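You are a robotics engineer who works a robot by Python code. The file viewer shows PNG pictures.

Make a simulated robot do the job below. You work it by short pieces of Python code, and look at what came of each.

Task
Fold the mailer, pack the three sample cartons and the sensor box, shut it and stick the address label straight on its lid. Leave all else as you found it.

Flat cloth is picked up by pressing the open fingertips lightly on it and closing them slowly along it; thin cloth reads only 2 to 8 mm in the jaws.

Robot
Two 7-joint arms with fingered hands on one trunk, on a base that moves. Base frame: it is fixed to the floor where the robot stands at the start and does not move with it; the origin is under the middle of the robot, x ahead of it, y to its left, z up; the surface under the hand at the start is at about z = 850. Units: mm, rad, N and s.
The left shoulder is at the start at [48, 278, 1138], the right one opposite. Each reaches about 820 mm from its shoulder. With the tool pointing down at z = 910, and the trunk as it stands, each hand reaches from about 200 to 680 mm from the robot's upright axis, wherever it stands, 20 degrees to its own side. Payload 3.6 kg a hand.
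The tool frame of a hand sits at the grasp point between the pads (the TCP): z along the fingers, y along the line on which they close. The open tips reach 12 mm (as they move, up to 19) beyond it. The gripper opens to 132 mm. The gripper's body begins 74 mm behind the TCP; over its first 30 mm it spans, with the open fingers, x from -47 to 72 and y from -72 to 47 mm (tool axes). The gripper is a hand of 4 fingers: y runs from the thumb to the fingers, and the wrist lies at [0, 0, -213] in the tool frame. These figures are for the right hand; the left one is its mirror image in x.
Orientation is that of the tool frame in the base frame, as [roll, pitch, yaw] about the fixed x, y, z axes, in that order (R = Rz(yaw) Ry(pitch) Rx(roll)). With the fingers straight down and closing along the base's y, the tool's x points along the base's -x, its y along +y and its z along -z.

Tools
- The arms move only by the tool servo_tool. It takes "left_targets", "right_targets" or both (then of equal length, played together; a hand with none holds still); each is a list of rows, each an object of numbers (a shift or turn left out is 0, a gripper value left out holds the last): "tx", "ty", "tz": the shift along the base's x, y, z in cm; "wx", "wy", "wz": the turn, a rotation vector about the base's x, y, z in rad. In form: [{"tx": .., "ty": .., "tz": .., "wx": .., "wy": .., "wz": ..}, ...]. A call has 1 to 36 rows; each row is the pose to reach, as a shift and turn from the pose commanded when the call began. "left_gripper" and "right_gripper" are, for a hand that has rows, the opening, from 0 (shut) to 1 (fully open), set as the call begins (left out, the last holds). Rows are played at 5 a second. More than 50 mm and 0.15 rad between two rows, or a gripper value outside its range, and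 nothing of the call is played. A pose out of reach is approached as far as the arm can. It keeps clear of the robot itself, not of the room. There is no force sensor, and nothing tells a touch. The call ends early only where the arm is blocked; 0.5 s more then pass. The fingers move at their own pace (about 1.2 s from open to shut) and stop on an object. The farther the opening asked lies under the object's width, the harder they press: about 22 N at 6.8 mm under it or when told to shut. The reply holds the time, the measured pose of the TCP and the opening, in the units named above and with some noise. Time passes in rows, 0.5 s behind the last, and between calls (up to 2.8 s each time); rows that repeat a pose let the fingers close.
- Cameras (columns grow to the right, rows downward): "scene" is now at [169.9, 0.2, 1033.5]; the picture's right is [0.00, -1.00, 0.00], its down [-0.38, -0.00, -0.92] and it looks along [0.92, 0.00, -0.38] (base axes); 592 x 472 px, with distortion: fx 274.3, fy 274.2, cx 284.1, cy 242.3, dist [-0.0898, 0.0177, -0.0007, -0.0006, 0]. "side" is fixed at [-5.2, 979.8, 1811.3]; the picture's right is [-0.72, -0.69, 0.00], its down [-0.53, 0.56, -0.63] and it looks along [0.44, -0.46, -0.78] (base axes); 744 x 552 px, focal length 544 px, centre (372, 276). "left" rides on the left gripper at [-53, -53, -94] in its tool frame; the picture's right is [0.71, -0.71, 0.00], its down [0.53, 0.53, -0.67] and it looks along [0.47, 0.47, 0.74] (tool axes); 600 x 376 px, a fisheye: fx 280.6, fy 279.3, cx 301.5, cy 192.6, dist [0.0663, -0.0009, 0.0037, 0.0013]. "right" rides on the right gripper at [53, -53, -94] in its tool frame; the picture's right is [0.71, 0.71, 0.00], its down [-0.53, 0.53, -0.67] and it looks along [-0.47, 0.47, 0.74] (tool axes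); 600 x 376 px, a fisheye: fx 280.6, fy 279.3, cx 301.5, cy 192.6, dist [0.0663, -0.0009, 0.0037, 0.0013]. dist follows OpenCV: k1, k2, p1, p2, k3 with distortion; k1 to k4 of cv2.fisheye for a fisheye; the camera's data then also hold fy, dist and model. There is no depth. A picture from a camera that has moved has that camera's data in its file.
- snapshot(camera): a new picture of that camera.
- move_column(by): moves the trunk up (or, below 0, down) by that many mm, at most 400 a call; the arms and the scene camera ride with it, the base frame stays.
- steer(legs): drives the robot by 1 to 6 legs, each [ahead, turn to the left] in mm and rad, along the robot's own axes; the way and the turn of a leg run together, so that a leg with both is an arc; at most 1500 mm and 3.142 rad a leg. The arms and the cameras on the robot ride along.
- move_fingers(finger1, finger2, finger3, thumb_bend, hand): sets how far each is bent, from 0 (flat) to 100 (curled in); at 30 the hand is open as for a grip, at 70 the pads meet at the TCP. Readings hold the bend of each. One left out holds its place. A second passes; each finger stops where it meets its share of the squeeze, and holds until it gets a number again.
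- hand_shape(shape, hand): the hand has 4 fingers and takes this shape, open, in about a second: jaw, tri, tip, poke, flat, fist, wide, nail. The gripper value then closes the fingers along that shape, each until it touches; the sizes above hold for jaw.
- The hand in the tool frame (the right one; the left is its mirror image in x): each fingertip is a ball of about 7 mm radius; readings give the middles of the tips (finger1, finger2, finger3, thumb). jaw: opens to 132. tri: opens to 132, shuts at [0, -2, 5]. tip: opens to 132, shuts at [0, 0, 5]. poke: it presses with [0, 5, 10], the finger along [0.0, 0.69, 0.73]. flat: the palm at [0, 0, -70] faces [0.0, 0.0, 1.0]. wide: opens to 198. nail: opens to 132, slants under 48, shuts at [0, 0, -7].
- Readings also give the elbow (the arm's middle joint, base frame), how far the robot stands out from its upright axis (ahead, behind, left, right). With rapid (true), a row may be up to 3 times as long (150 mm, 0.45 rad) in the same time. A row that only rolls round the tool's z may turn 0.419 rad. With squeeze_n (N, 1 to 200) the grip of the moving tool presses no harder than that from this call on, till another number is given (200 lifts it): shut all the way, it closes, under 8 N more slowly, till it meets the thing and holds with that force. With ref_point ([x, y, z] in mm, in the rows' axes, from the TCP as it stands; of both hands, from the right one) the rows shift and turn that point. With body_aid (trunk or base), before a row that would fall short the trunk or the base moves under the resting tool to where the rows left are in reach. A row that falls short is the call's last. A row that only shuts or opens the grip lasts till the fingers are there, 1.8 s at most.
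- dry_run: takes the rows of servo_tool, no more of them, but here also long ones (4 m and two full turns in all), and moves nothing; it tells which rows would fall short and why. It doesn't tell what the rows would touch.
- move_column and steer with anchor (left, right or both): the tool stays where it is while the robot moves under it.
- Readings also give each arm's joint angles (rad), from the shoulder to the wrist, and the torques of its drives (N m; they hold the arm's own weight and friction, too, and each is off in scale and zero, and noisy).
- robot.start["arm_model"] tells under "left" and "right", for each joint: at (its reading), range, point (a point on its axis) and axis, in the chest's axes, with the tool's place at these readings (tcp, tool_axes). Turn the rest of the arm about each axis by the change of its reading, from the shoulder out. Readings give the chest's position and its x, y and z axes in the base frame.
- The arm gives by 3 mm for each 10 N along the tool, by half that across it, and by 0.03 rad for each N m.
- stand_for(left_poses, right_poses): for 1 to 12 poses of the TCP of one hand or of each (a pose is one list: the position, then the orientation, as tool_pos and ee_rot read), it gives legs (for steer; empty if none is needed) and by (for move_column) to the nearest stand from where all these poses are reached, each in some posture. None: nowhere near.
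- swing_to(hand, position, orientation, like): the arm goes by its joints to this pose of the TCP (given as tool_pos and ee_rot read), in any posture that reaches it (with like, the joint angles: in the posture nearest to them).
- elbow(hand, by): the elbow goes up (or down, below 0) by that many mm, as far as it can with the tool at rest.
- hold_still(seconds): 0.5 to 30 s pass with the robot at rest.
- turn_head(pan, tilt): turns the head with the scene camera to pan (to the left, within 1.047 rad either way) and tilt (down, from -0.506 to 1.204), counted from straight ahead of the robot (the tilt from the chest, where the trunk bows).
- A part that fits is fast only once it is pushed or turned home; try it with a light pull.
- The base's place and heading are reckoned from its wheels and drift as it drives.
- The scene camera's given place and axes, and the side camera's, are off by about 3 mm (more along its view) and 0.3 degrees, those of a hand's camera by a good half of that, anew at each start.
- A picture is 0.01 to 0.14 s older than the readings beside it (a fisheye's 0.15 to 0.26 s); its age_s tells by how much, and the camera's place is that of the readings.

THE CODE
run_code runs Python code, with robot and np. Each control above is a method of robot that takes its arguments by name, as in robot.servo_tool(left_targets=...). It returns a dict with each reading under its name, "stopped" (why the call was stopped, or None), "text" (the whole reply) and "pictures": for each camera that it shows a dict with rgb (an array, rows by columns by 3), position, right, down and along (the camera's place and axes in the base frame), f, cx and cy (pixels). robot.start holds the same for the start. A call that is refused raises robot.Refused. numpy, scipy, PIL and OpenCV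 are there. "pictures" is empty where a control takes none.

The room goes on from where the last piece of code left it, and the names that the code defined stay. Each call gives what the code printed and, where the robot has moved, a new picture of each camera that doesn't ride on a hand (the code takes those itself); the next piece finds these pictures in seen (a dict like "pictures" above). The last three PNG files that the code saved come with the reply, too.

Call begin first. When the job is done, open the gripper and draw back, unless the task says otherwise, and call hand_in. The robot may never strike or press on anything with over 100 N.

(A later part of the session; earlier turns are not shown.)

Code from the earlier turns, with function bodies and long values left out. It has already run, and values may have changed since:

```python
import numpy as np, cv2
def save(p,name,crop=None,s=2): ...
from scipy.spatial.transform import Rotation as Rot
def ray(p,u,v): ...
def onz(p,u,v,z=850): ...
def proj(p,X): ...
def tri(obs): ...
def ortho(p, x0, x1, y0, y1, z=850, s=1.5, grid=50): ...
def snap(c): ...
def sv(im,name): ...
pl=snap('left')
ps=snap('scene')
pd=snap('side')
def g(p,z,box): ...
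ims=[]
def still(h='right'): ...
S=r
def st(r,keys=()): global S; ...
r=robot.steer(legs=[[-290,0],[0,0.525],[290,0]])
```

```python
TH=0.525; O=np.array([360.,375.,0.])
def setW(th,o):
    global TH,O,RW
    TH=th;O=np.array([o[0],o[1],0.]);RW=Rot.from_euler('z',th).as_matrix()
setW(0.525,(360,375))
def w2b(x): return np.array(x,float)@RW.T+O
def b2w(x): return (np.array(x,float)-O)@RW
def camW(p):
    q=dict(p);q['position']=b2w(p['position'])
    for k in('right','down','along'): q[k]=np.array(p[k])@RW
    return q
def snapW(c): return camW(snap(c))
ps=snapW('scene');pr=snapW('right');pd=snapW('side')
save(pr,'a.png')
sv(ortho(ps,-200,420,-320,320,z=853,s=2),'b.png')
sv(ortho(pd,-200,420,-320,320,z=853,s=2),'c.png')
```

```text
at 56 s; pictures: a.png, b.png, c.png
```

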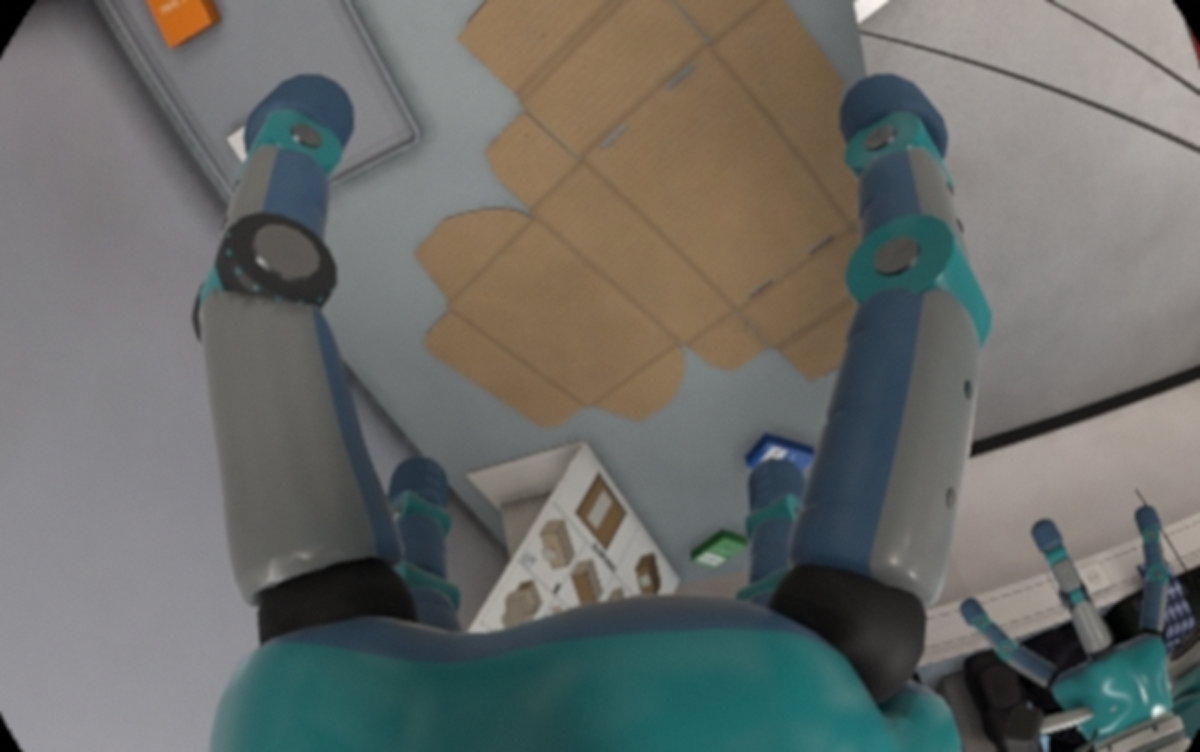

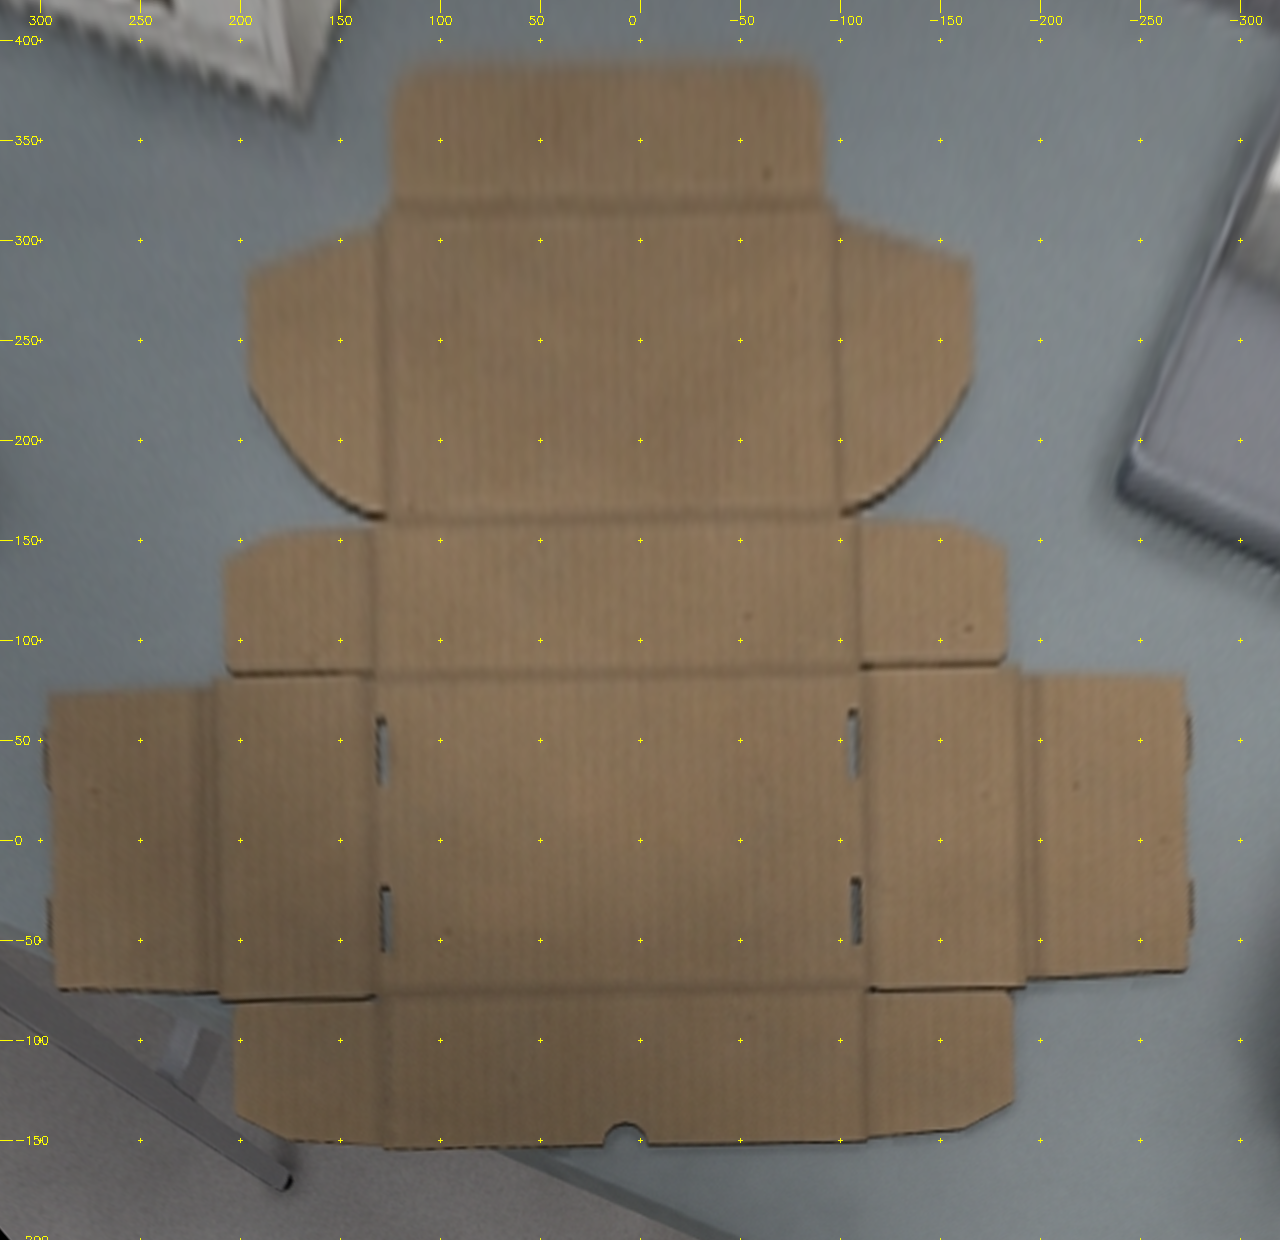

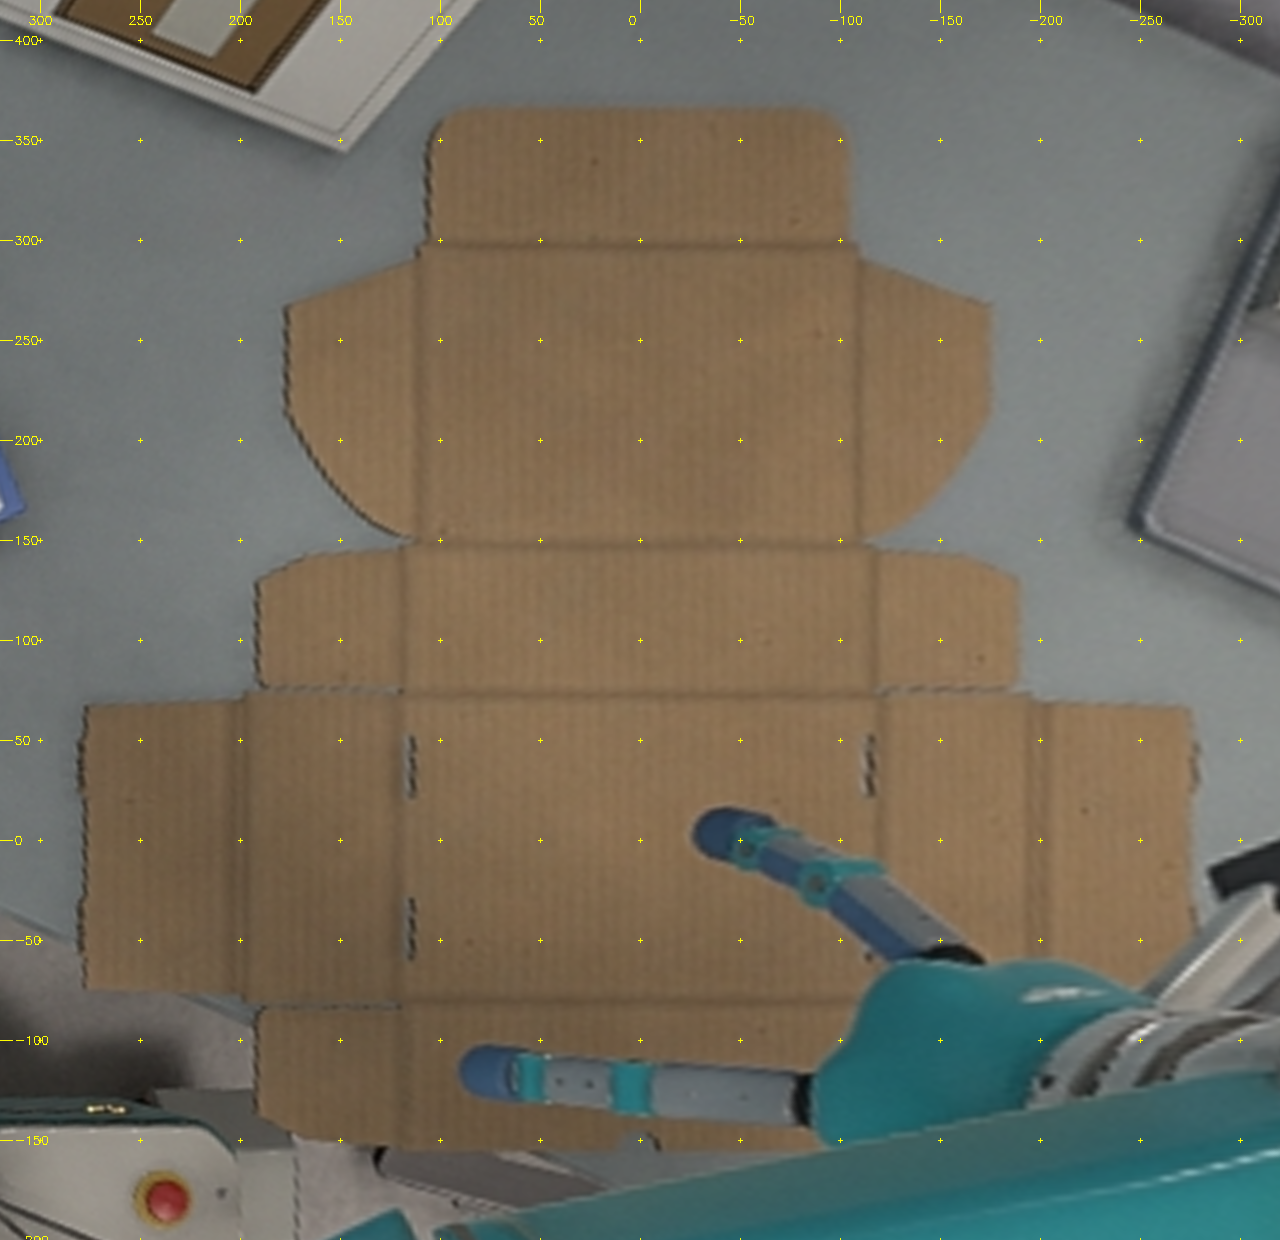

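```python
D0=np.diag([-1.,1,-1])
def Rz(a): return Rot.from_euler('z',a,degrees=True).as_matrix()
def Ry(a): return Rot.from_euler('y',a,degrees=True).as_matrix()
def Rx(a): return Rot.from_euler('x',a,degrees=True).as_matrix()
def down(yaw=0): return Rz(yaw)@D0
HN={'l':'left','r':'right'}
cmd={}
def measB(h,r=None):
    r=r or S;n=HN[h]
    return np.array(r[n+'_tool_pos'],float),Rot.from_euler('xyz',r[n+'_ee_rot']).as_matrix()
def meas(h,r=None):
    p,R=measB(h,r);return b2w(p),RW.T@R
def cur(h): return b2w(cmd[h][0]),RW.T@cmd[h][1]
def sync(hs='lr'):
    for h in hs: cmd[h]=measB(h)
def tips(h,r=None):
    r=r or S;p,R=meas(h,r);return p+np.array(r[HN[h]+'_fingertips'])@R.T
def interp(p0,R0,p1,R1,n):
    rv=Rot.from_matrix(R1@R0.T).as_rotvec()
    return [(p0+(p1-p0)*k/n,Rot.from_rotvec(rv*k/n).as_matrix()@R0) for k in range(1,n+1)]
def plan(L,R,step,rstep):
    W={'l':L,'r':R};W={h:([w] if isinstance(w,tuple) else w) for h,w in W.items() if w is not None}
    m=max(len(w) for w in W.values());out={h:[] for h in W};c={h:cur(h) for h in W}
    for i in range(m):
        tg={};n=1
        for h,w in W.items():
            p,Rm=w[min(i,len(w)-1)]
            p=c[h][0] if p is None else np.array(p,float);Rm=c[h][1] if Rm is None else Rm
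            tg[h]=(p,Rm)
            n=max(n,int(np.ceil(np.linalg.norm(p-c[h][0])/step-1e-6)),int(np.ceil(Rot.from_matrix(Rm@c[h][1].T).magnitude()/rstep-1e-6)))
        for h in W: out[h]+=interp(*c[h],*tg[h],n);c[h]=tg[h]
    return out
def rows(h,poses):
    p0,R0=cmd[h];o=[]
    for p,Rm in poses:
        d=(w2b(p)-p0)/10;w=Rot.from_matrix(RW@Rm@R0.T).as_rotvec()
        o.append(dict(tx=float(d[0]),ty=float(d[1]),tz=float(d[2]),wx=float(w[0]),wy=float(w[1]),wz=float(w[2])))
    return o
def rep(hs='lr',keys=()):
    for h in hs:
        p,Rm=meas(h);pc,Rc=cur(h)
        print(' ',h,np.round(p,1),'err',np.round(p-pc,1),'rerr',np.round(np.degrees(Rot.from_matrix(Rm@Rc.T).as_rotvec()),1),'w',S[HN[h]+'_grip_width'],'q',np.round(S[HN[h]+'_joint angles'],2))
    for k in keys: print(' ',k,S[k])
def go(L=None,R=None,lg=None,rg=None,step=30,rstep=0.12,hold=0,quiet=False,**kw):
    global S
    if L is None and lg is not None: L=(None,None)
    if R is None and rg is not None: R=(None,None)
    out=plan(L,R,step,rstep)
    for h in out: out[h]+=[out[h][-1]]*hold
    N=len(next(iter(out.values())));i=0
    while i<N:
        j=min(N,i+36)
        while j>i+1 and any(Rot.from_matrix(RW@q[1]@cmd[h][1].T).magnitude()>2.6 for h in out for q in out[h][i:j]): j-=1
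        a=dict(kw)
        for h in out: a[HN[h]+'_targets']=rows(h,out[h][i:j])
        if i==0:
            if lg is not None:a['left_gripper']=lg
            if rg is not None:a['right_gripper']=rg
        S=robot.servo_tool(**a)
        if S['stopped']:
            print('STOPPED',S['stopped']);sync(''.join(out));rep(''.join(out));return False
        for h in out: cmd[h]=(w2b(out[h][j-1][0]),RW@out[h][j-1][1])
        i=j
    if not quiet: rep(''.join(out))
    return True
def dry(L=None,R=None,step=100,rstep=0.3):
    out=plan(L,R,step,rstep)
    r=robot.dry_run(**{HN[h]+'_targets':rows(h,out[h][:36]) for h in out});print(r['text'])
def shape(h,s):
    global S
    S=robot.hand_shape(shape=s,hand=HN[h])
def fing(h,f1=None,f2=None,f3=None,th=None):
    global S
    a={k:v for k,v in dict(finger1=f1,finger2=f2,finger3=f3,thumb_bend=th).items() if v is not None}
    S=robot.move_fingers(hand=HN[h],**a)
def head(pan,tilt):
    global S
    S=robot.turn_head(pan=pan,tilt=tilt)
np.set_printoptions(suppress=True,precision=2,linewidth=160)
sync();rep()
print(ps['position'])
go(R=([-130,0,1160],down(0)))
head(0,0.0)
ims=[]
for sh,gr in [('nail',0.3),('nail',0.1),('tip',0.15),('flat',None),('poke',None),('jaw',0)]:
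    shape('r',sh)
    if gr is not None: go(rg=gr,hold=4,quiet=True)
    print(sh,S['right_fingertips'])
    p=snap('scene');im=np.ascontiguousarray(p['rgb'][110:320,150:420]);im=cv2.resize(im,None,fx=2,fy=2,interpolation=cv2.INTER_CUBIC)
    cv2.putText(im,f'{sh} {gr}',(5,20),0,0.7,(255,255,0),2);ims.append(im)
sv(np.vstack([np.hstack(ims[:3]),np.hstack(ims[3:])]),'a.png')
```

```text
l [ -79.8  244.1 1212. ] err [0. 0. 0.] rerr [0. 0. 0.] w 132.0 q [ 1.32  1.08 -0.73  2.01 -1.34  1.96 -0.32]
  r [  -2.7 -164.1 1267.8] err [0. 0. 0.] rerr [0. 0. 0.] w 131.4 q [ 1.82  0.91 -1.23  1.57 -1.2   1.78  2.68]
[-297.55   -4.35 1156.8 ]
  r [-129.6    1.3 1158.2] err [ 0.4  1.3 -1.8] rerr [-0.   0.1  0.1] w 131.4 q [ 2.33  0.51 -1.87  1.86 -0.83  1.    3.01]
nail [[93.8, 0.2, -7.6], [-0.1, 26.2, -6.6], [-96.4, -0.3, -10.2], [-0.3, -27.4, -7.1]]
nail [[90.9, 0.4, -4.9], [-0.1, 12.4, -7.9], [-96.2, 0.2, -8.5], [0.7, -14.1, -7.0]]
tip [[96.0, 0.0, -8.0], [-0.1, 15.3, 5.3], [-95.8, -1.0, -9.4], [0.2, -17.1, 5.9]]
flat [[21.9, -0.4, 14.5], [-0.2, 22.9, 12.7], [-21.1, -0.4, 13.2], [0.6, 17.4, -2.5]]
poke [[17.4, 0.5, -23.9], [-0.1, 17.6, -24.8], [-17.9, -0.2, -25.3], [0.2, 4.1, 4.2]]
jaw [[5.0, 0.2, 6.4], [0.6, 6.2, 5.0], [-5.5, 0.0, 5.2], [-0.1, -6.1, 4.6]]
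at 81 s; pictures: scene, side, a.png
```

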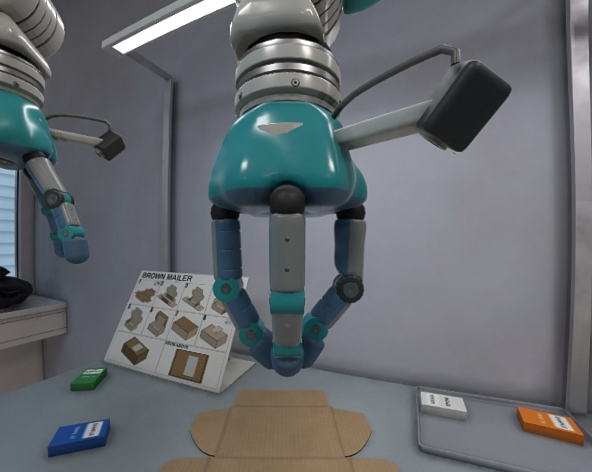

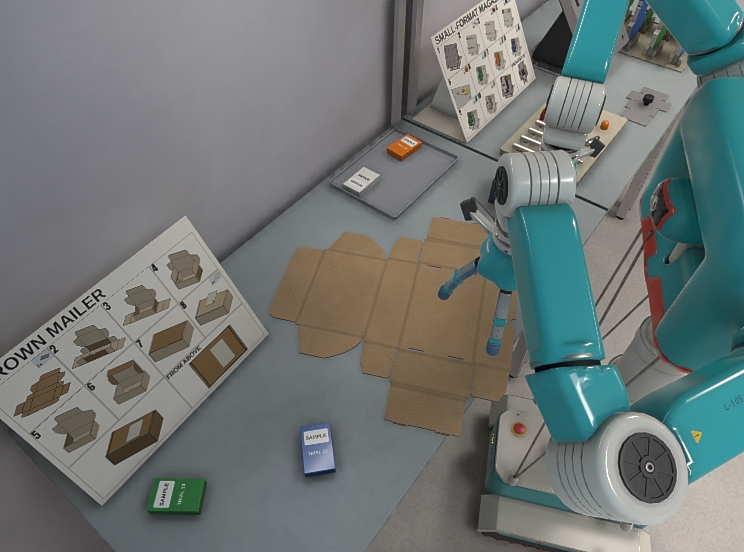

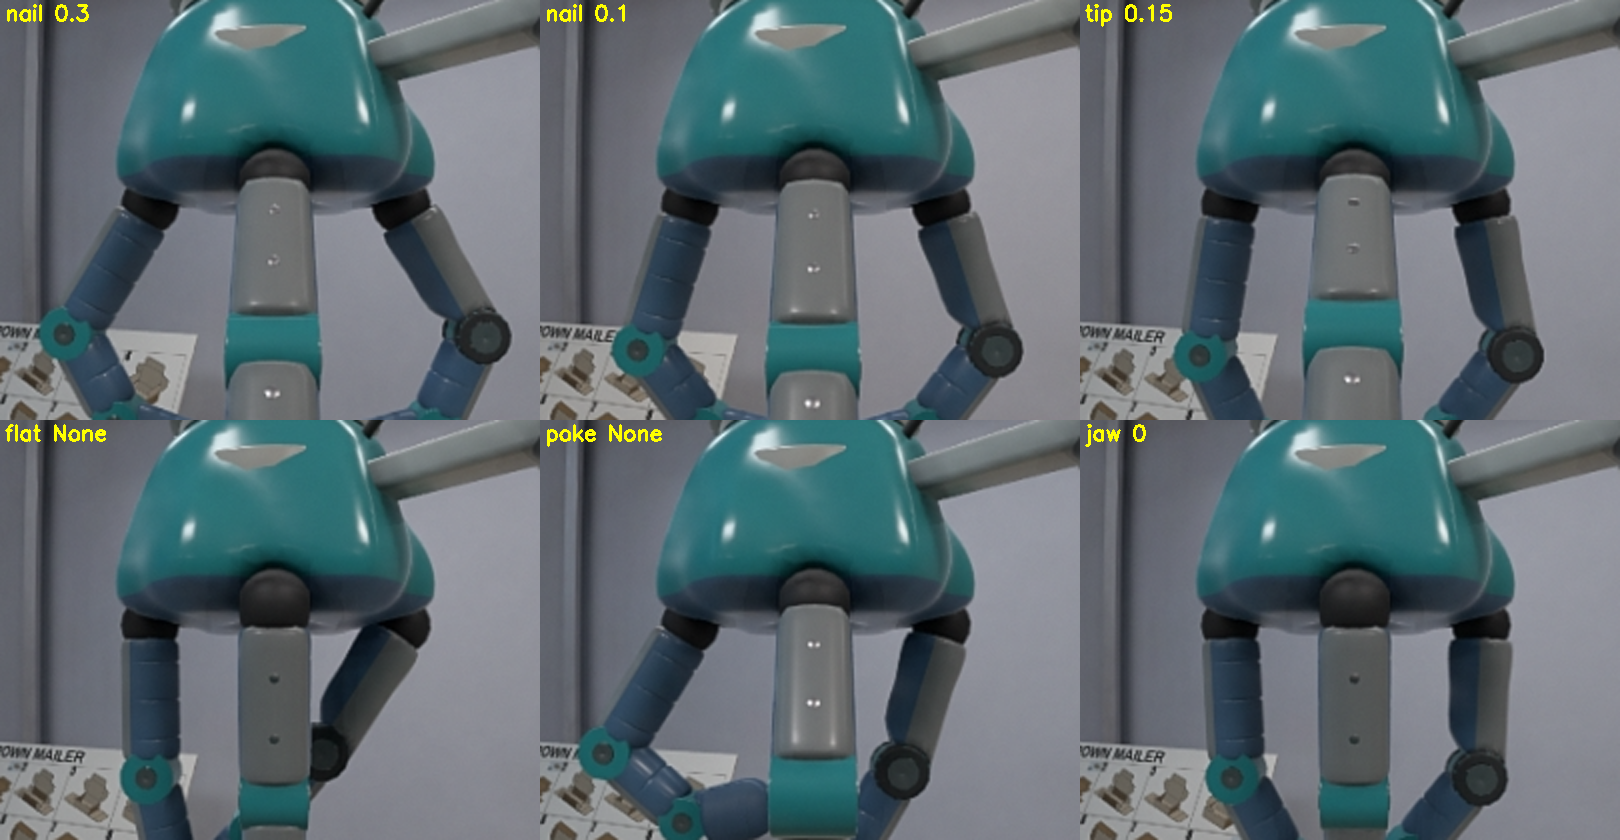

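```python
go(R=([-110,0,1225],down(20)))
ims=[]
for sh,gr in [('nail',0.3),('nail',0.1),('tip',0.15),('flat',None),('poke',None),('tip',0.6)]:
    shape('r',sh)
    if gr is not None: go(rg=gr,hold=4,quiet=True)
    p=snapW('scene');u,v=proj(p,meas('r')[0])[0].astype(int)
    im=np.ascontiguousarray(p['rgb'][v-110:v+40,u-100:u+100]);im=cv2.resize(im,None,fx=2.5,fy=2.5,interpolation=cv2.INTER_CUBIC)
    for t in tips('r'):
        q=(proj(p,t)[0]-[u-100,v-110]+0.5)*2.5;cv2.circle(im,(int(q[0]),int(q[1])),3,(255,0,0),-1)
    cv2.putText(im,f'{sh} {gr}',(5,20),0,0.7,(255,255,0),2);ims.append(im)
sv(np.vstack([np.hstack(ims[:3]),np.hstack(ims[3:])]),'a.png')
shape('r','nail');go(rg=0.25,hold=4,quiet=True)
save(snap('right'),'b.png')
```

```text
r [-110.3   -0.7 1224.2] err [-0.3 -0.7 -0.8] rerr [0.1 0.1 0.1] w 0.3 q [ 2.35  0.57 -1.79  1.72 -0.76  1.21  2.57]
at 104 s; pictures: scene, side, a.png, b.png
```

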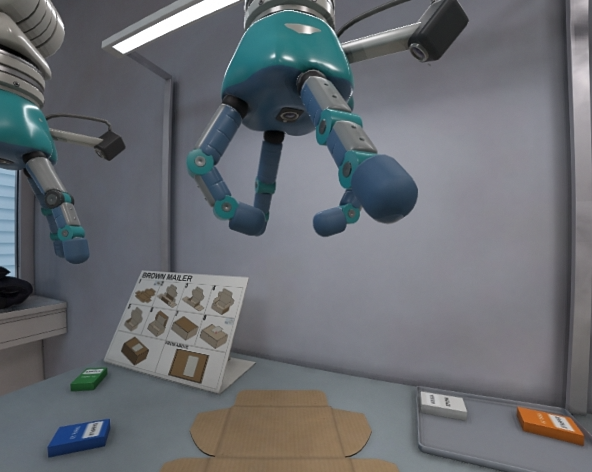

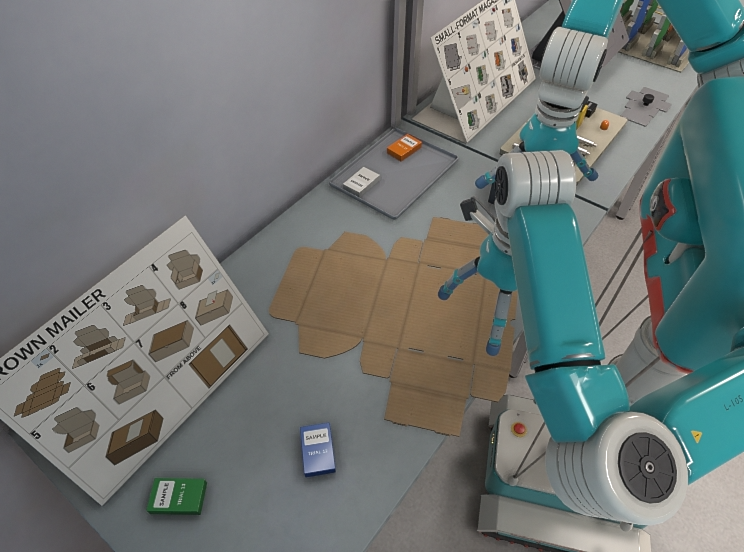

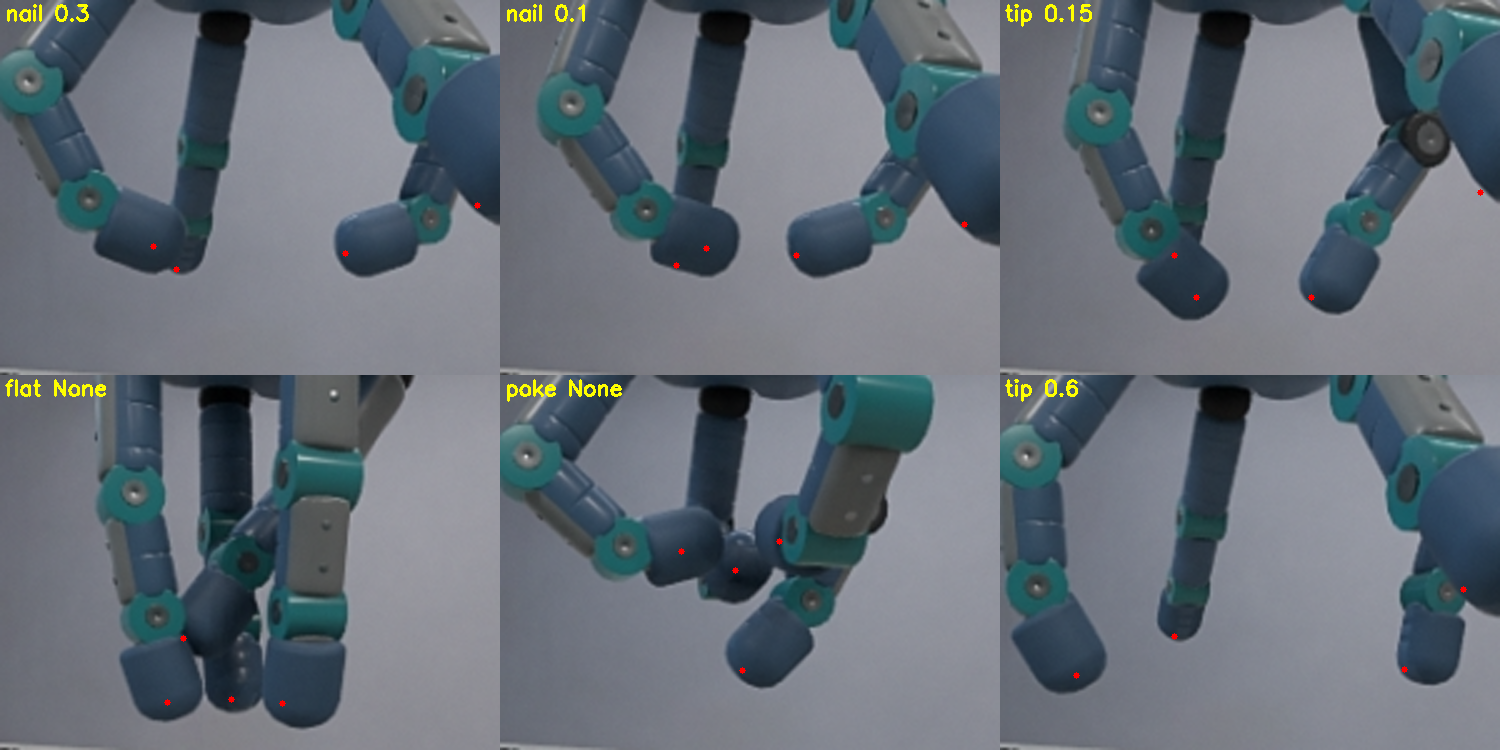

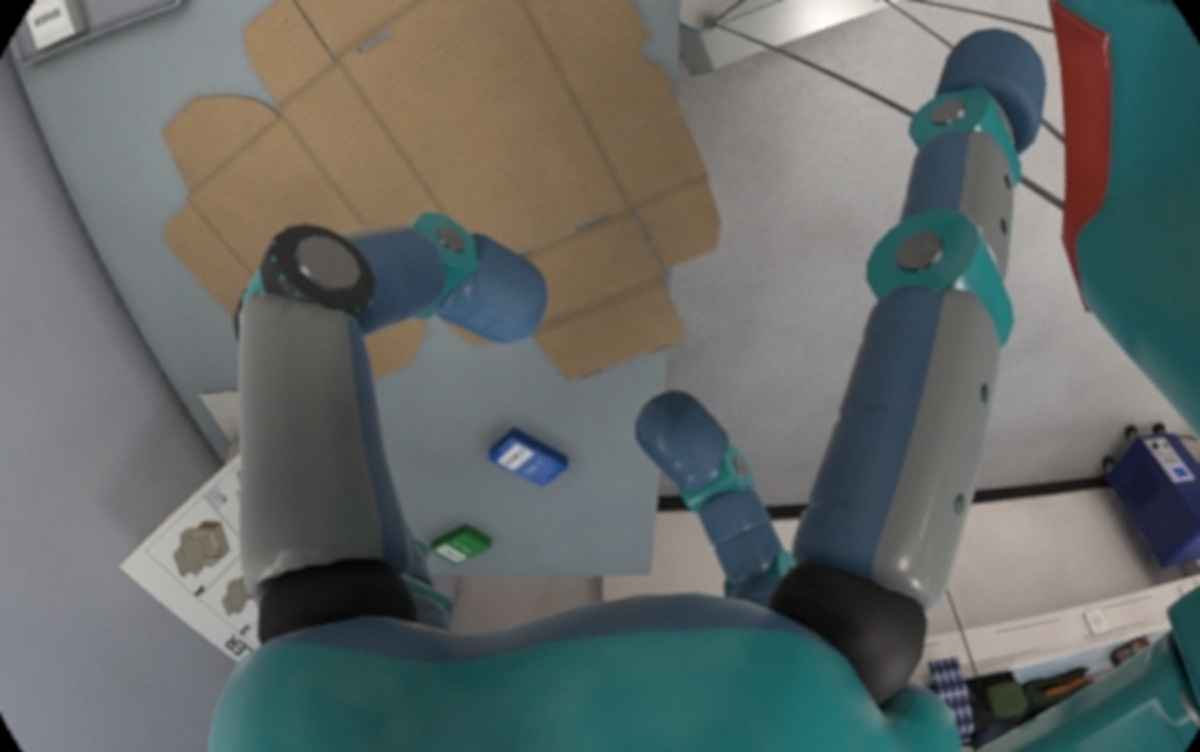

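```python
AM=robot.start['arm_model']
def fk(h,q,r=None):
    r=r or S;m=AM[HN[h]];pts=np.array(m['point'],float);ax=np.array(m['axis'],float);tcp=np.array(m['tcp'],float);T=np.array(m['tool_axes'],float).T
    for i in range(7):
        Rm=Rot.from_rotvec(ax[i]/np.linalg.norm(ax[i])*(q[i]-m['at'][i])).as_matrix()
        tcp=pts[i]+Rm@(tcp-pts[i]);T=Rm@T
        for j in range(i+1,7): pts[j]=pts[i]+Rm@(pts[j]-pts[i]);ax[j]=Rm@ax[j]
    C=np.array(r['chest axes']).T;c=np.array(r['chest position'])
    return b2w(pts@C.T+c),ax@C.T@RW,b2w(C@tcp+c),RW.T@C@T
def tq(h): return np.array(S[HN[h]+'_joint torques'])
def force(h,t0):
    pts,ax,tcp,T=fk(h,S[HN[h]+'_joint angles'])
    J=np.cross(ax,(tcp-pts)/1000)
    w=np.array([1,1,1,1,2,2,2.])
    return -np.linalg.lstsq(J*w[:,None],(tq(h)-t0)*w,rcond=None)[0]
shape('r','jaw');head(0,0.75)
go(R=[([0,-20,1100],down(90)),([0,0,900],down(90))],rg=0.8,hold=2)
print(fk('r',S['right_joint angles'])[2], S['chest position'])
go(R=([0,0,886],None),step=5,hold=1)
t0=tq('r')
for z in np.arange(884,858,-1.5):
    go(R=([0,0,z],None),quiet=True)
    p=meas('r')[0];F=force('r',t0)
    print(z,p-[0,0,z],F,tips('r')[:,2])
    if p[2]-z>1.5 or F[2]>6: break
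```

```text
r [  0.2  -0.2 899.4] err [ 0.2 -0.2 -0.6] rerr [-0.3  0.1  0.2] w 101.8 q [ 1.58  0.2  -1.9   1.19 -1.34  0.99  1.25]
[ -2.29   0.17 902.14] [-31.0, 138.9, 1271.4]
  r [  0.2   0.3 886.5] err [0.2 0.3 0.5] rerr [-0.3  0.1  0.2] w 101.8 q [ 1.56  0.18 -1.9   1.15 -1.34  0.98  1.23]
884.0 [-0.06  1.89  0.6 ] [ 0.23 -0.37 -0.56] [879.79 879.7  879.11 879.6 ]
882.5 [1.45 0.31 0.1 ] [ 0.11  0.31 -0.88] [877.74 877.7  877.16 877.6 ]
881.0 [ 1.67  0.88 -0.4 ] [ 0.12 -0.09 -0.61] [875.74 875.7  875.16 875.6 ]
879.5 [ 1.23  1.13 -1.1 ] [ 0.75  0.56 -1.56] [873.54 873.5  872.96 873.4 ]
878.0 [ 2.07  0.19 -0.5 ] [ 0.78  0.39 -1.66] [872.64 872.6  872.06 872.5 ]
876.5 [ 0.43 -0.25 -0.8 ] [-0.02  0.13 -0.48] [870.84 870.8  870.26 870.7 ]
875.0 [ 0.55  0.95 -0.6 ] [ 0.41 -0.32 -0.32] [869.54 869.5  868.96 869.4 ]
873.5 [ 1.08  0.87 -0.9 ] [ 0.51 -0.38 -0.24] [867.79 867.7  867.11 867.6 ]
872.0 [-0.    1.39 -0.2 ] [-0.11 -0.23  0.16] [866.94 866.9  866.36 866.8 ]
870.5 [ 1.11  0.51 -0.5 ] [ 0.83  0.88 -2.47] [865.14 865.1  864.56 865.  ]
869.0 [ 2.12  0.27 -0.9 ] [ 0.74 -0.17 -1.03] [863.29 863.2  862.61 863.1 ]
867.5 [ 0.77 -1.26  0.8 ] [-0.1   0.09 -0.18] [863.44 863.4  862.86 863.3 ]
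866.0 [ 1.48 -0.05 -1.5 ] [ 0.26  0.16 -0.68] [859.69 859.6  859.01 859.5 ]
864.5 [ 1.44  0.09 -0.5 ] [ 0.2  -0.2   1.17] [859.13 858.97 858.56 859.14]
863.0 [1.03 0.79 3.3 ] [ 0.71 -0.11  4.43] [860.96 861.11 861.34 861.5 ]
at 120 s; pictures: scene, side
```

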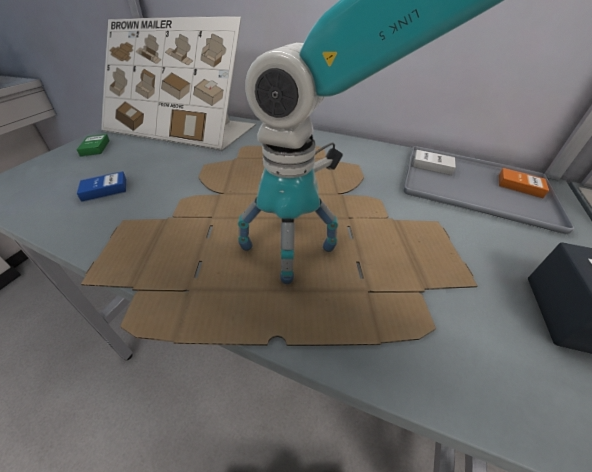

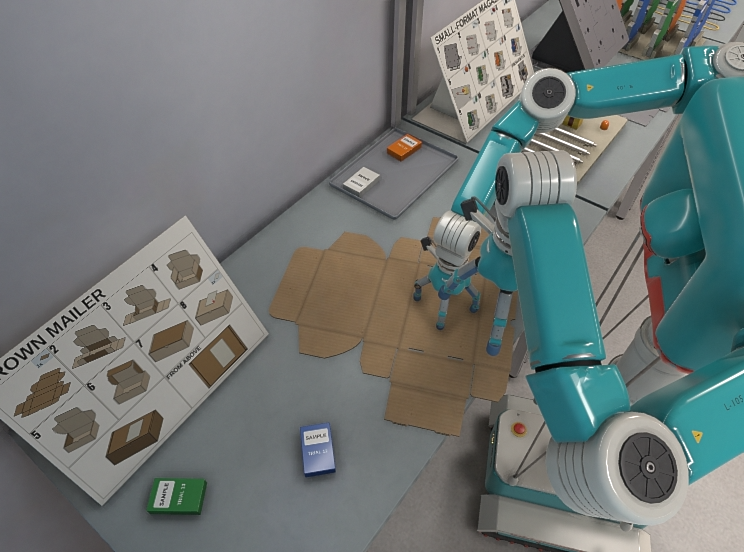

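```python
go(R=([0,0,1000],None),quiet=True)
shape('r','wide')
CAL=[]
def wait(s=0.5):
    global S
    S=robot.hold_still(seconds=s)
for yaw,pos in [(45,[0,-80,1010]),(135,[40,0,1010]),(225,[0,40,1010]),(300,[-70,0,1010])]:
    if not go(R=(pos,down(yaw)),hold=2,quiet=True): break
    wait();CAL.append(('right',snapW('right')))
go(R=[([-40,-100,1050],down(180)),([-80,-300,1100],down(90))])
shape('l','wide')
for yaw,pos in [(45,[60,30,1010]),(135,[0,80,1010]),(-45,[0,-30,1010]),(-120,[-70,0,1010])]:
    if yaw==-45: go(L=(None,down(45)),quiet=True)
    if not go(L=(pos,down(yaw)),hold=2,quiet=True): break
    wait();CAL.append(('left',snapW('left')))
go(L=[([-40,100,1050],down(0)),([-150,330,1100],down(90))])
for t in (0.6,0.9):
    head(0,t);CAL.append(('scene',snapW('scene')))
head(0,0.75);CAL.append(('scene',snapW('scene')))
CAL.append(('side',snapW('side')))
ims=[ortho(p,-180,300,-300,300,z=853,s=0.7) for n,p in CAL]
sv(np.vstack([np.hstack(ims[i:i+4]) for i in(0,4,8)]),'a.png')
```

```text
r [ -80.9 -299.3 1099.8] err [-0.9  0.7 -0.2] rerr [ 0.2 -0.2  0.1] w 195.7 q [ 1.81  1.4  -1.82  2.18 -1.35  1.22  1.05]
  l [-149.5  330.5 1101.9] err [0.5 0.5 1.9] rerr [-0.2  0.   0.2] w 193.7 q [ 1.18  1.59 -1.08  2.37 -1.41  1.46  1.03]
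at 173 s; pictures: scene, side, a.png
```

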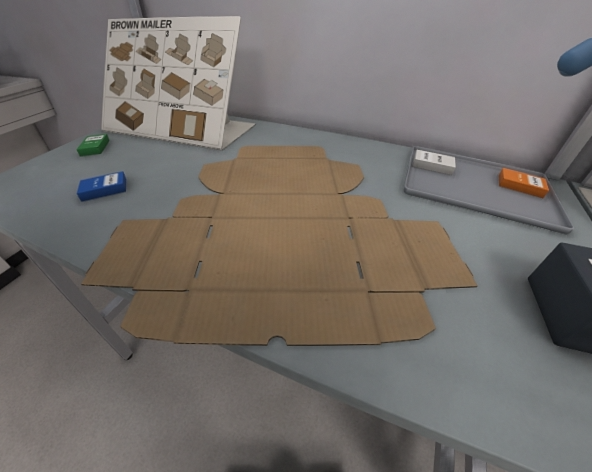

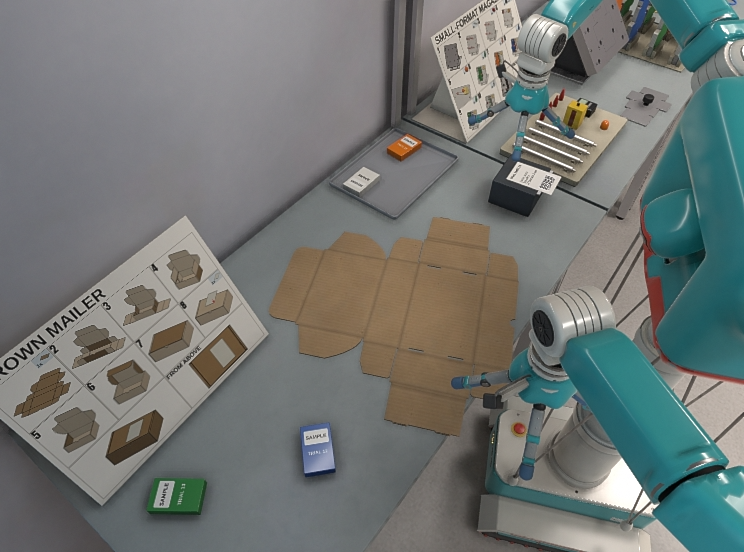

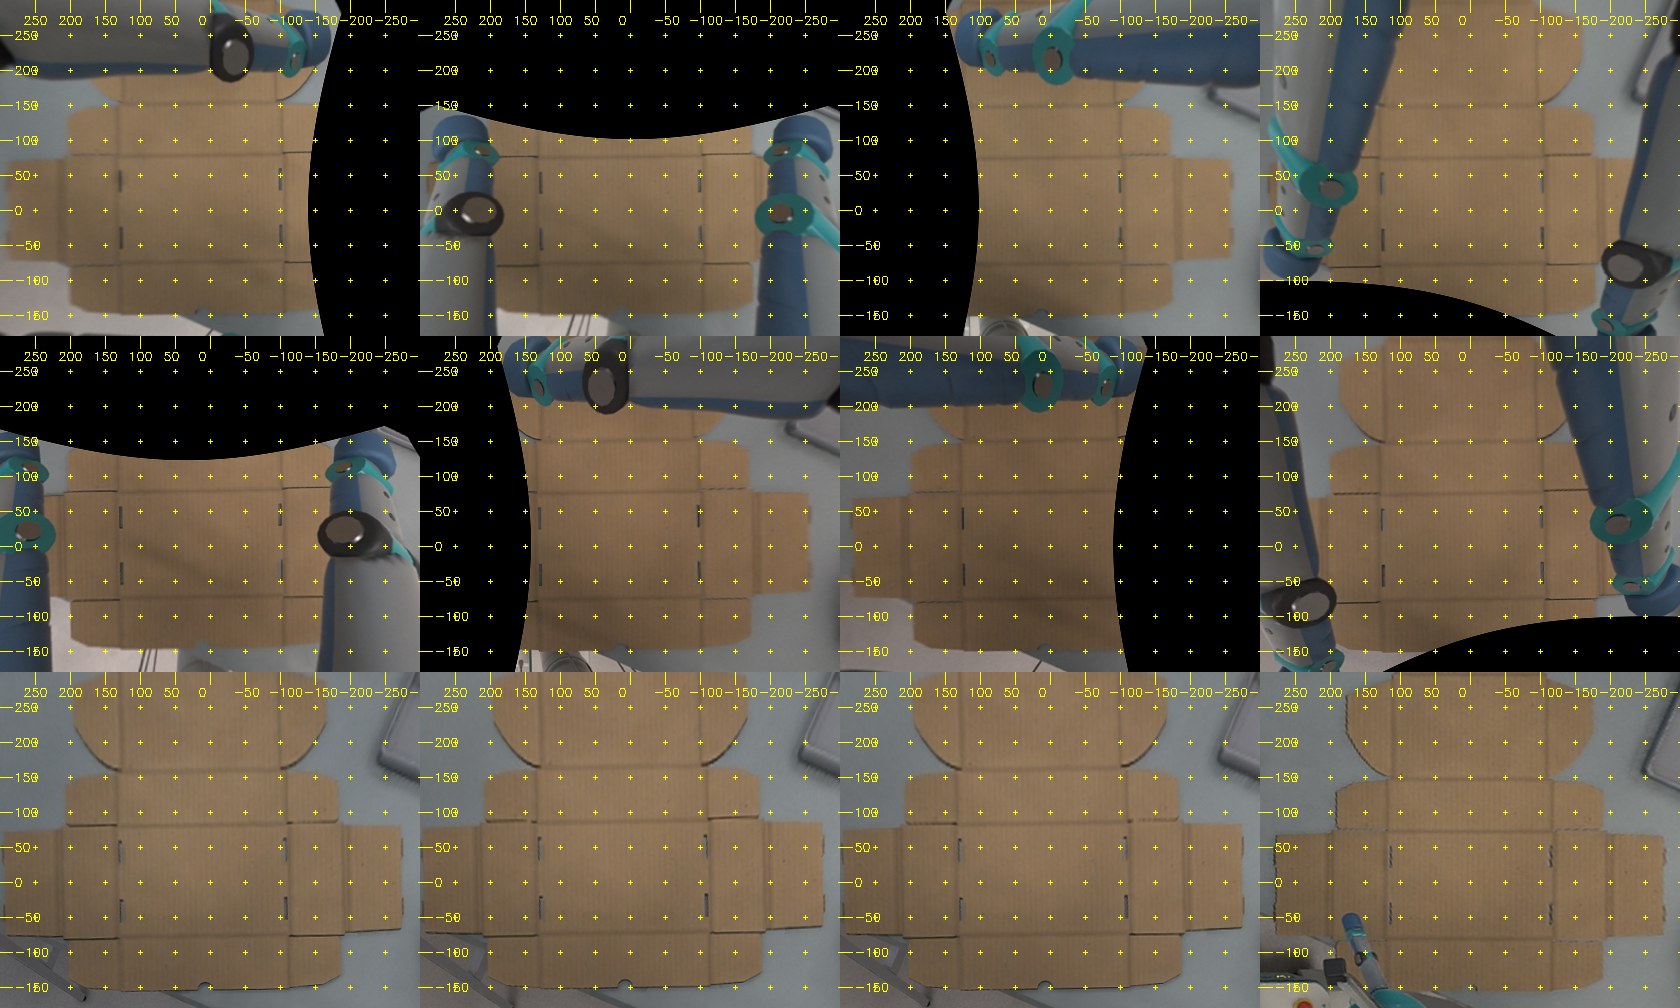

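```python
from scipy.optimize import least_squares
box=(-220,400,-330,330);sc=2
def bp(p,z=853):
    im=ortho(p,*box,z=z,s=sc,grid=0).astype(np.float32);im=im[...,0]*1.0-0.3*im[...,2]
    return cv2.GaussianBlur(im,(0,0),2.5)-cv2.GaussianBlur(im,(0,0),12)
T=bp(CAL[-1][1])
FE=[(37,114),(-45,114),(37,-115),(-45,-115),(73,122),(73,-122),(-81,122),(-81,-122),(148,113),(148,-113),(-150,0),(73,194),(-81,194),(73,-194),(-81,-194),(66,278),(66,-278),(-75,-278),(267,177),(267,-176),(295,109),(295,-109),(135,188),(135,-186),(-143,-186)]
def pix(a,b): return int(round((box[3]-b)*sc)),int(round((box[1]-a)*sc))
OBS=[]
for k,(n,p) in enumerate(CAL[:-1]):
    I=bp(p);c=0
    for i,(a,b) in enumerate(FE):
        u,v=pix(a,b);t=T[v-44:v+44,u-44:u+44];u2,v2=pix(a+4,b+13);m=30
        w=I[max(v2-44-m,0):v2+44+m,max(u2-44-m,0):u2+44+m]
        if w.shape!=(88+2*m,88+2*m): continue
        cc=cv2.matchTemplate(w,t,cv2.TM_CCOEFF_NORMED);_,mx,_,l=cv2.minMaxLoc(cc)
        if mx>0.6 and 0<l[0]<2*m and 0<l[1]<2*m:
            X=[box[1]-(v2+l[1]-m)/sc,box[3]-(u2+l[0]-m)/sc,853];OBS.append((k,i,proj(p,X)[0]));c+=1
    print(n,c,end='; ')
def corr(p,x):
    q=dict(p);C=np.stack([p['right'],p['down'],p['along']],1)
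    q['position']=p['position']+C@x[:3];C2=C@Rot.from_rotvec(x[3:6]/1000).as_matrix()
    q['right'],q['down'],q['along']=C2.T;return q
ix={'right':0,'left':6,'scene':12}
def res(x,pr=True):
    o=[];F=np.array([[a+4,b,0] for a,b in FE])*x[21]@Rz(x[20]).T+[x[18],x[19],853]
    cams=[corr(p,x[ix[n]:ix[n]+6]) for n,p in CAL[:-1]]
    for k,i,uv in OBS: o+=list((onz(cams[k],*uv,853)-F[i])[:2])
    if pr: o+=list(x[:18]/np.array([2,2,3,3,3,3]*2+[3,3,5,6,6,6]))+[(x[21]-1)/0.005]
    return np.array(o)
x0=np.zeros(22);x0[21]=1;x0[19]=14
f=least_squares(res,x0,loss='soft_l1');print();print(f.x[:18].reshape(3,6),np.round(f.x[18:],4).tolist())
e=res(f.x,False).reshape(-1,2)
for k in range(len(CAL)-1):
    m=np.array([o[0]==k for o in OBS]);print(CAL[k][0],np.median(e[m],0),np.median(np.abs(e[m]),0))
```

```text
right 11; right 7; right 11; right 12; left 9; left 12; left 8; left 14; scene 21; scene 16; scene 19; 
[[-0.19  0.69 -2.63 -0.91  6.5  -0.49]
 [ 1.04  0.66 -1.99 -4.79 -1.34 -0.3 ]
 [-3.53  4.38  9.46  1.79  0.53 -0.32]] [1.2831, 13.0999, 0.9769, 1.0008]
right [-0.23  1.19] [0.38 1.19]
right [-1.06 -0.23] [1.06 0.23]
right [-0.17  0.87] [0.4  0.87]
right [-0.87 -0.29] [0.87 0.35]
left [ 0.17 -0.08] [0.34 0.57]
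left [0.76 0.21] [0.76 0.37]
left [-0.18 -0.43] [0.46 1.08]
left [ 0.8  -0.45] [0.8  0.45]
scene [0.04 0.26] [0.53 0.4 ]
scene [-0.38 -0.13] [0.56 0.37]
scene [-0.07 -0.18] [0.48 0.44]
at 173 s; pictures: none, as the robot has not moved
```

```python
CX={n:f.x[i:i+6].copy() for n,i in ix.items()}
# side camera: rigid correction in the base frame
side_true=w2b([-4,0,0]);side_th=TH
newO=w2b([f.x[18],f.x[19],0]);newTH=TH+np.radians(f.x[20])
SIDE=[Rz(f.x[20]),side_true,newO]
oldW=(TH,O.copy())
CALB=[]
for n,p in CAL:
    q=dict(p);q['position']=w2b(p['position'])
    for k in('right','down','along'): q[k]=RW@p[k]
    CALB.append((n,q))
setW(newTH,newO)
def fix(n,p):
    p=dict(p)
    for k in('position','right','down','along'): p[k]=np.array(p[k],float)
    if n=='side':
        Rm,a,b=SIDE;p['position']=Rm@(p['position']-a)+b
        for k in('right','down','along'): p[k]=Rm@p[k]
    else: p=corr(p,CX[n])
    return camW(p)
def snapW(c): return fix(c,snap(c))
print(TH,O)
ims=[ortho(fix(*CALB[k]),-160,160,-290,0,z=853,s=2.5,grid=20) for k in (5,2)]
sv(np.hstack(ims),'a.png')
```

```text
0.5420503802404086 [354.54 386.98   0.  ]
at 173 s; pictures: a.png
```

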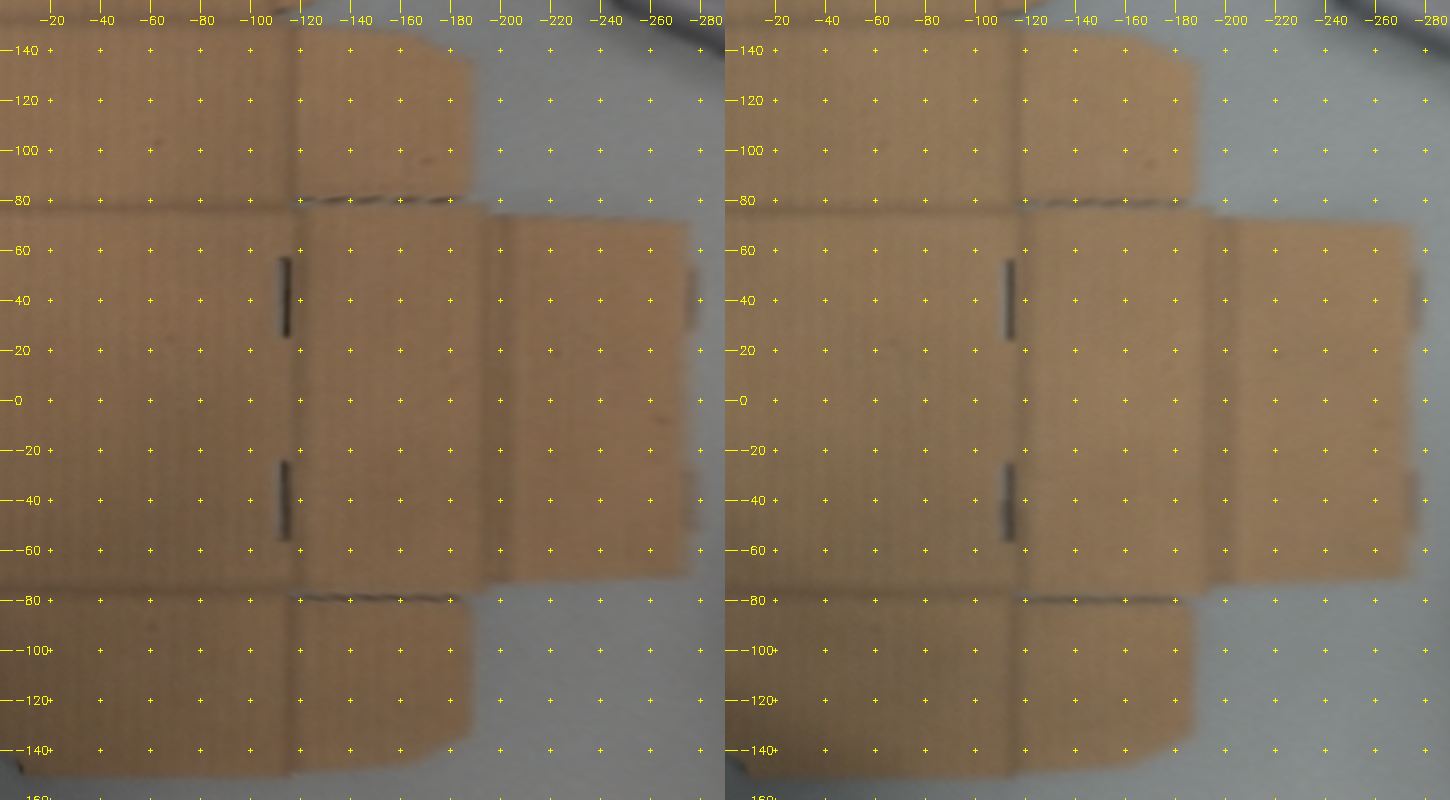

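```python
def press(h,F=6,dz=1.0,maxd=12,d=(0,0,-1),t0=None,verbose=False):
    d=np.array(d,float);d/=np.linalg.norm(d)
    if t0 is None: t0=tq(h)
    p0=cur(h)[0]
    for k in range(1,int(maxd/dz)+1):
        ok=go(**{h.upper():(p0+d*k*dz,None)},quiet=True)
        f=force(h,t0)
        if verbose: print('  ',cur(h)[0],meas(h)[0]-cur(h)[0],f)
        if -f@d>F or not ok: break
    print('press',h,'at',cur(h)[0],'meas',meas(h)[0],'F',f);return f
shape('l','jaw');shape('r','nail')
go(L=[([10,55,1000],down(135))],R=([-150,-200,1000],down(90)),lg=0.6,rg=0.33,hold=2)
go(L=([10,55,870],None),step=20,hold=1)
press('l',7)
fing('r',f1=95,f3=95,th=100)
print(S['right_fingertips'],S['right_bend'])
go(R=([-145,-60,880],None),step=20,hold=1)
print(tips('r'))
save(snapW('right'),'a.png')
```

```text
l [  11.4   55.1 1002.4] err [1.4 0.1 2.4] rerr [ 0.1 -0.1 -0.3] w 78.2 q [ 1.36  0.5  -1.3   1.47 -1.71  1.49  2.  ]
  r [-150.9 -199.1 1000. ] err [-0.9  0.9  0. ] rerr [0.1 0.1 0.2] w 42.2 q [ 1.68  0.97 -1.89  2.33 -1.71  1.03  1.66]
  l [ 10.7  55.8 869.5] err [ 0.7  0.8 -0.5] rerr [ 0.1 -0.1 -0.3] w 78.2 q [ 1.18  0.37 -1.42  1.26 -1.86  1.29  1.92]
press l at [ 10.  55. 860.] meas [  8.95  55.45 865.8 ] F [ 0.27 -0.97  7.26]
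[[20.8, 0.3, 9.3], [0.3, 28.9, -7.1], [-21.5, 0.2, 10.6], [-0.1, 22.9, -35.0]] [60.0, 61.0, 59.0, 100.0]
  r [-142.6  -60.   880.3] err [2.4 0.  0.3] rerr [0.1 0.1 0.2] w 27.8 q [ 1.5   0.39 -1.87  1.86 -1.82  1.    1.84]
[[-142.73  -64.29  878.09]
 [-171.52  -60.41  887.47]
 [-143.16  -55.29  878.01]
 [-165.65  -59.85  914.66]]
at 189 s; pictures: scene, side, a.png
```

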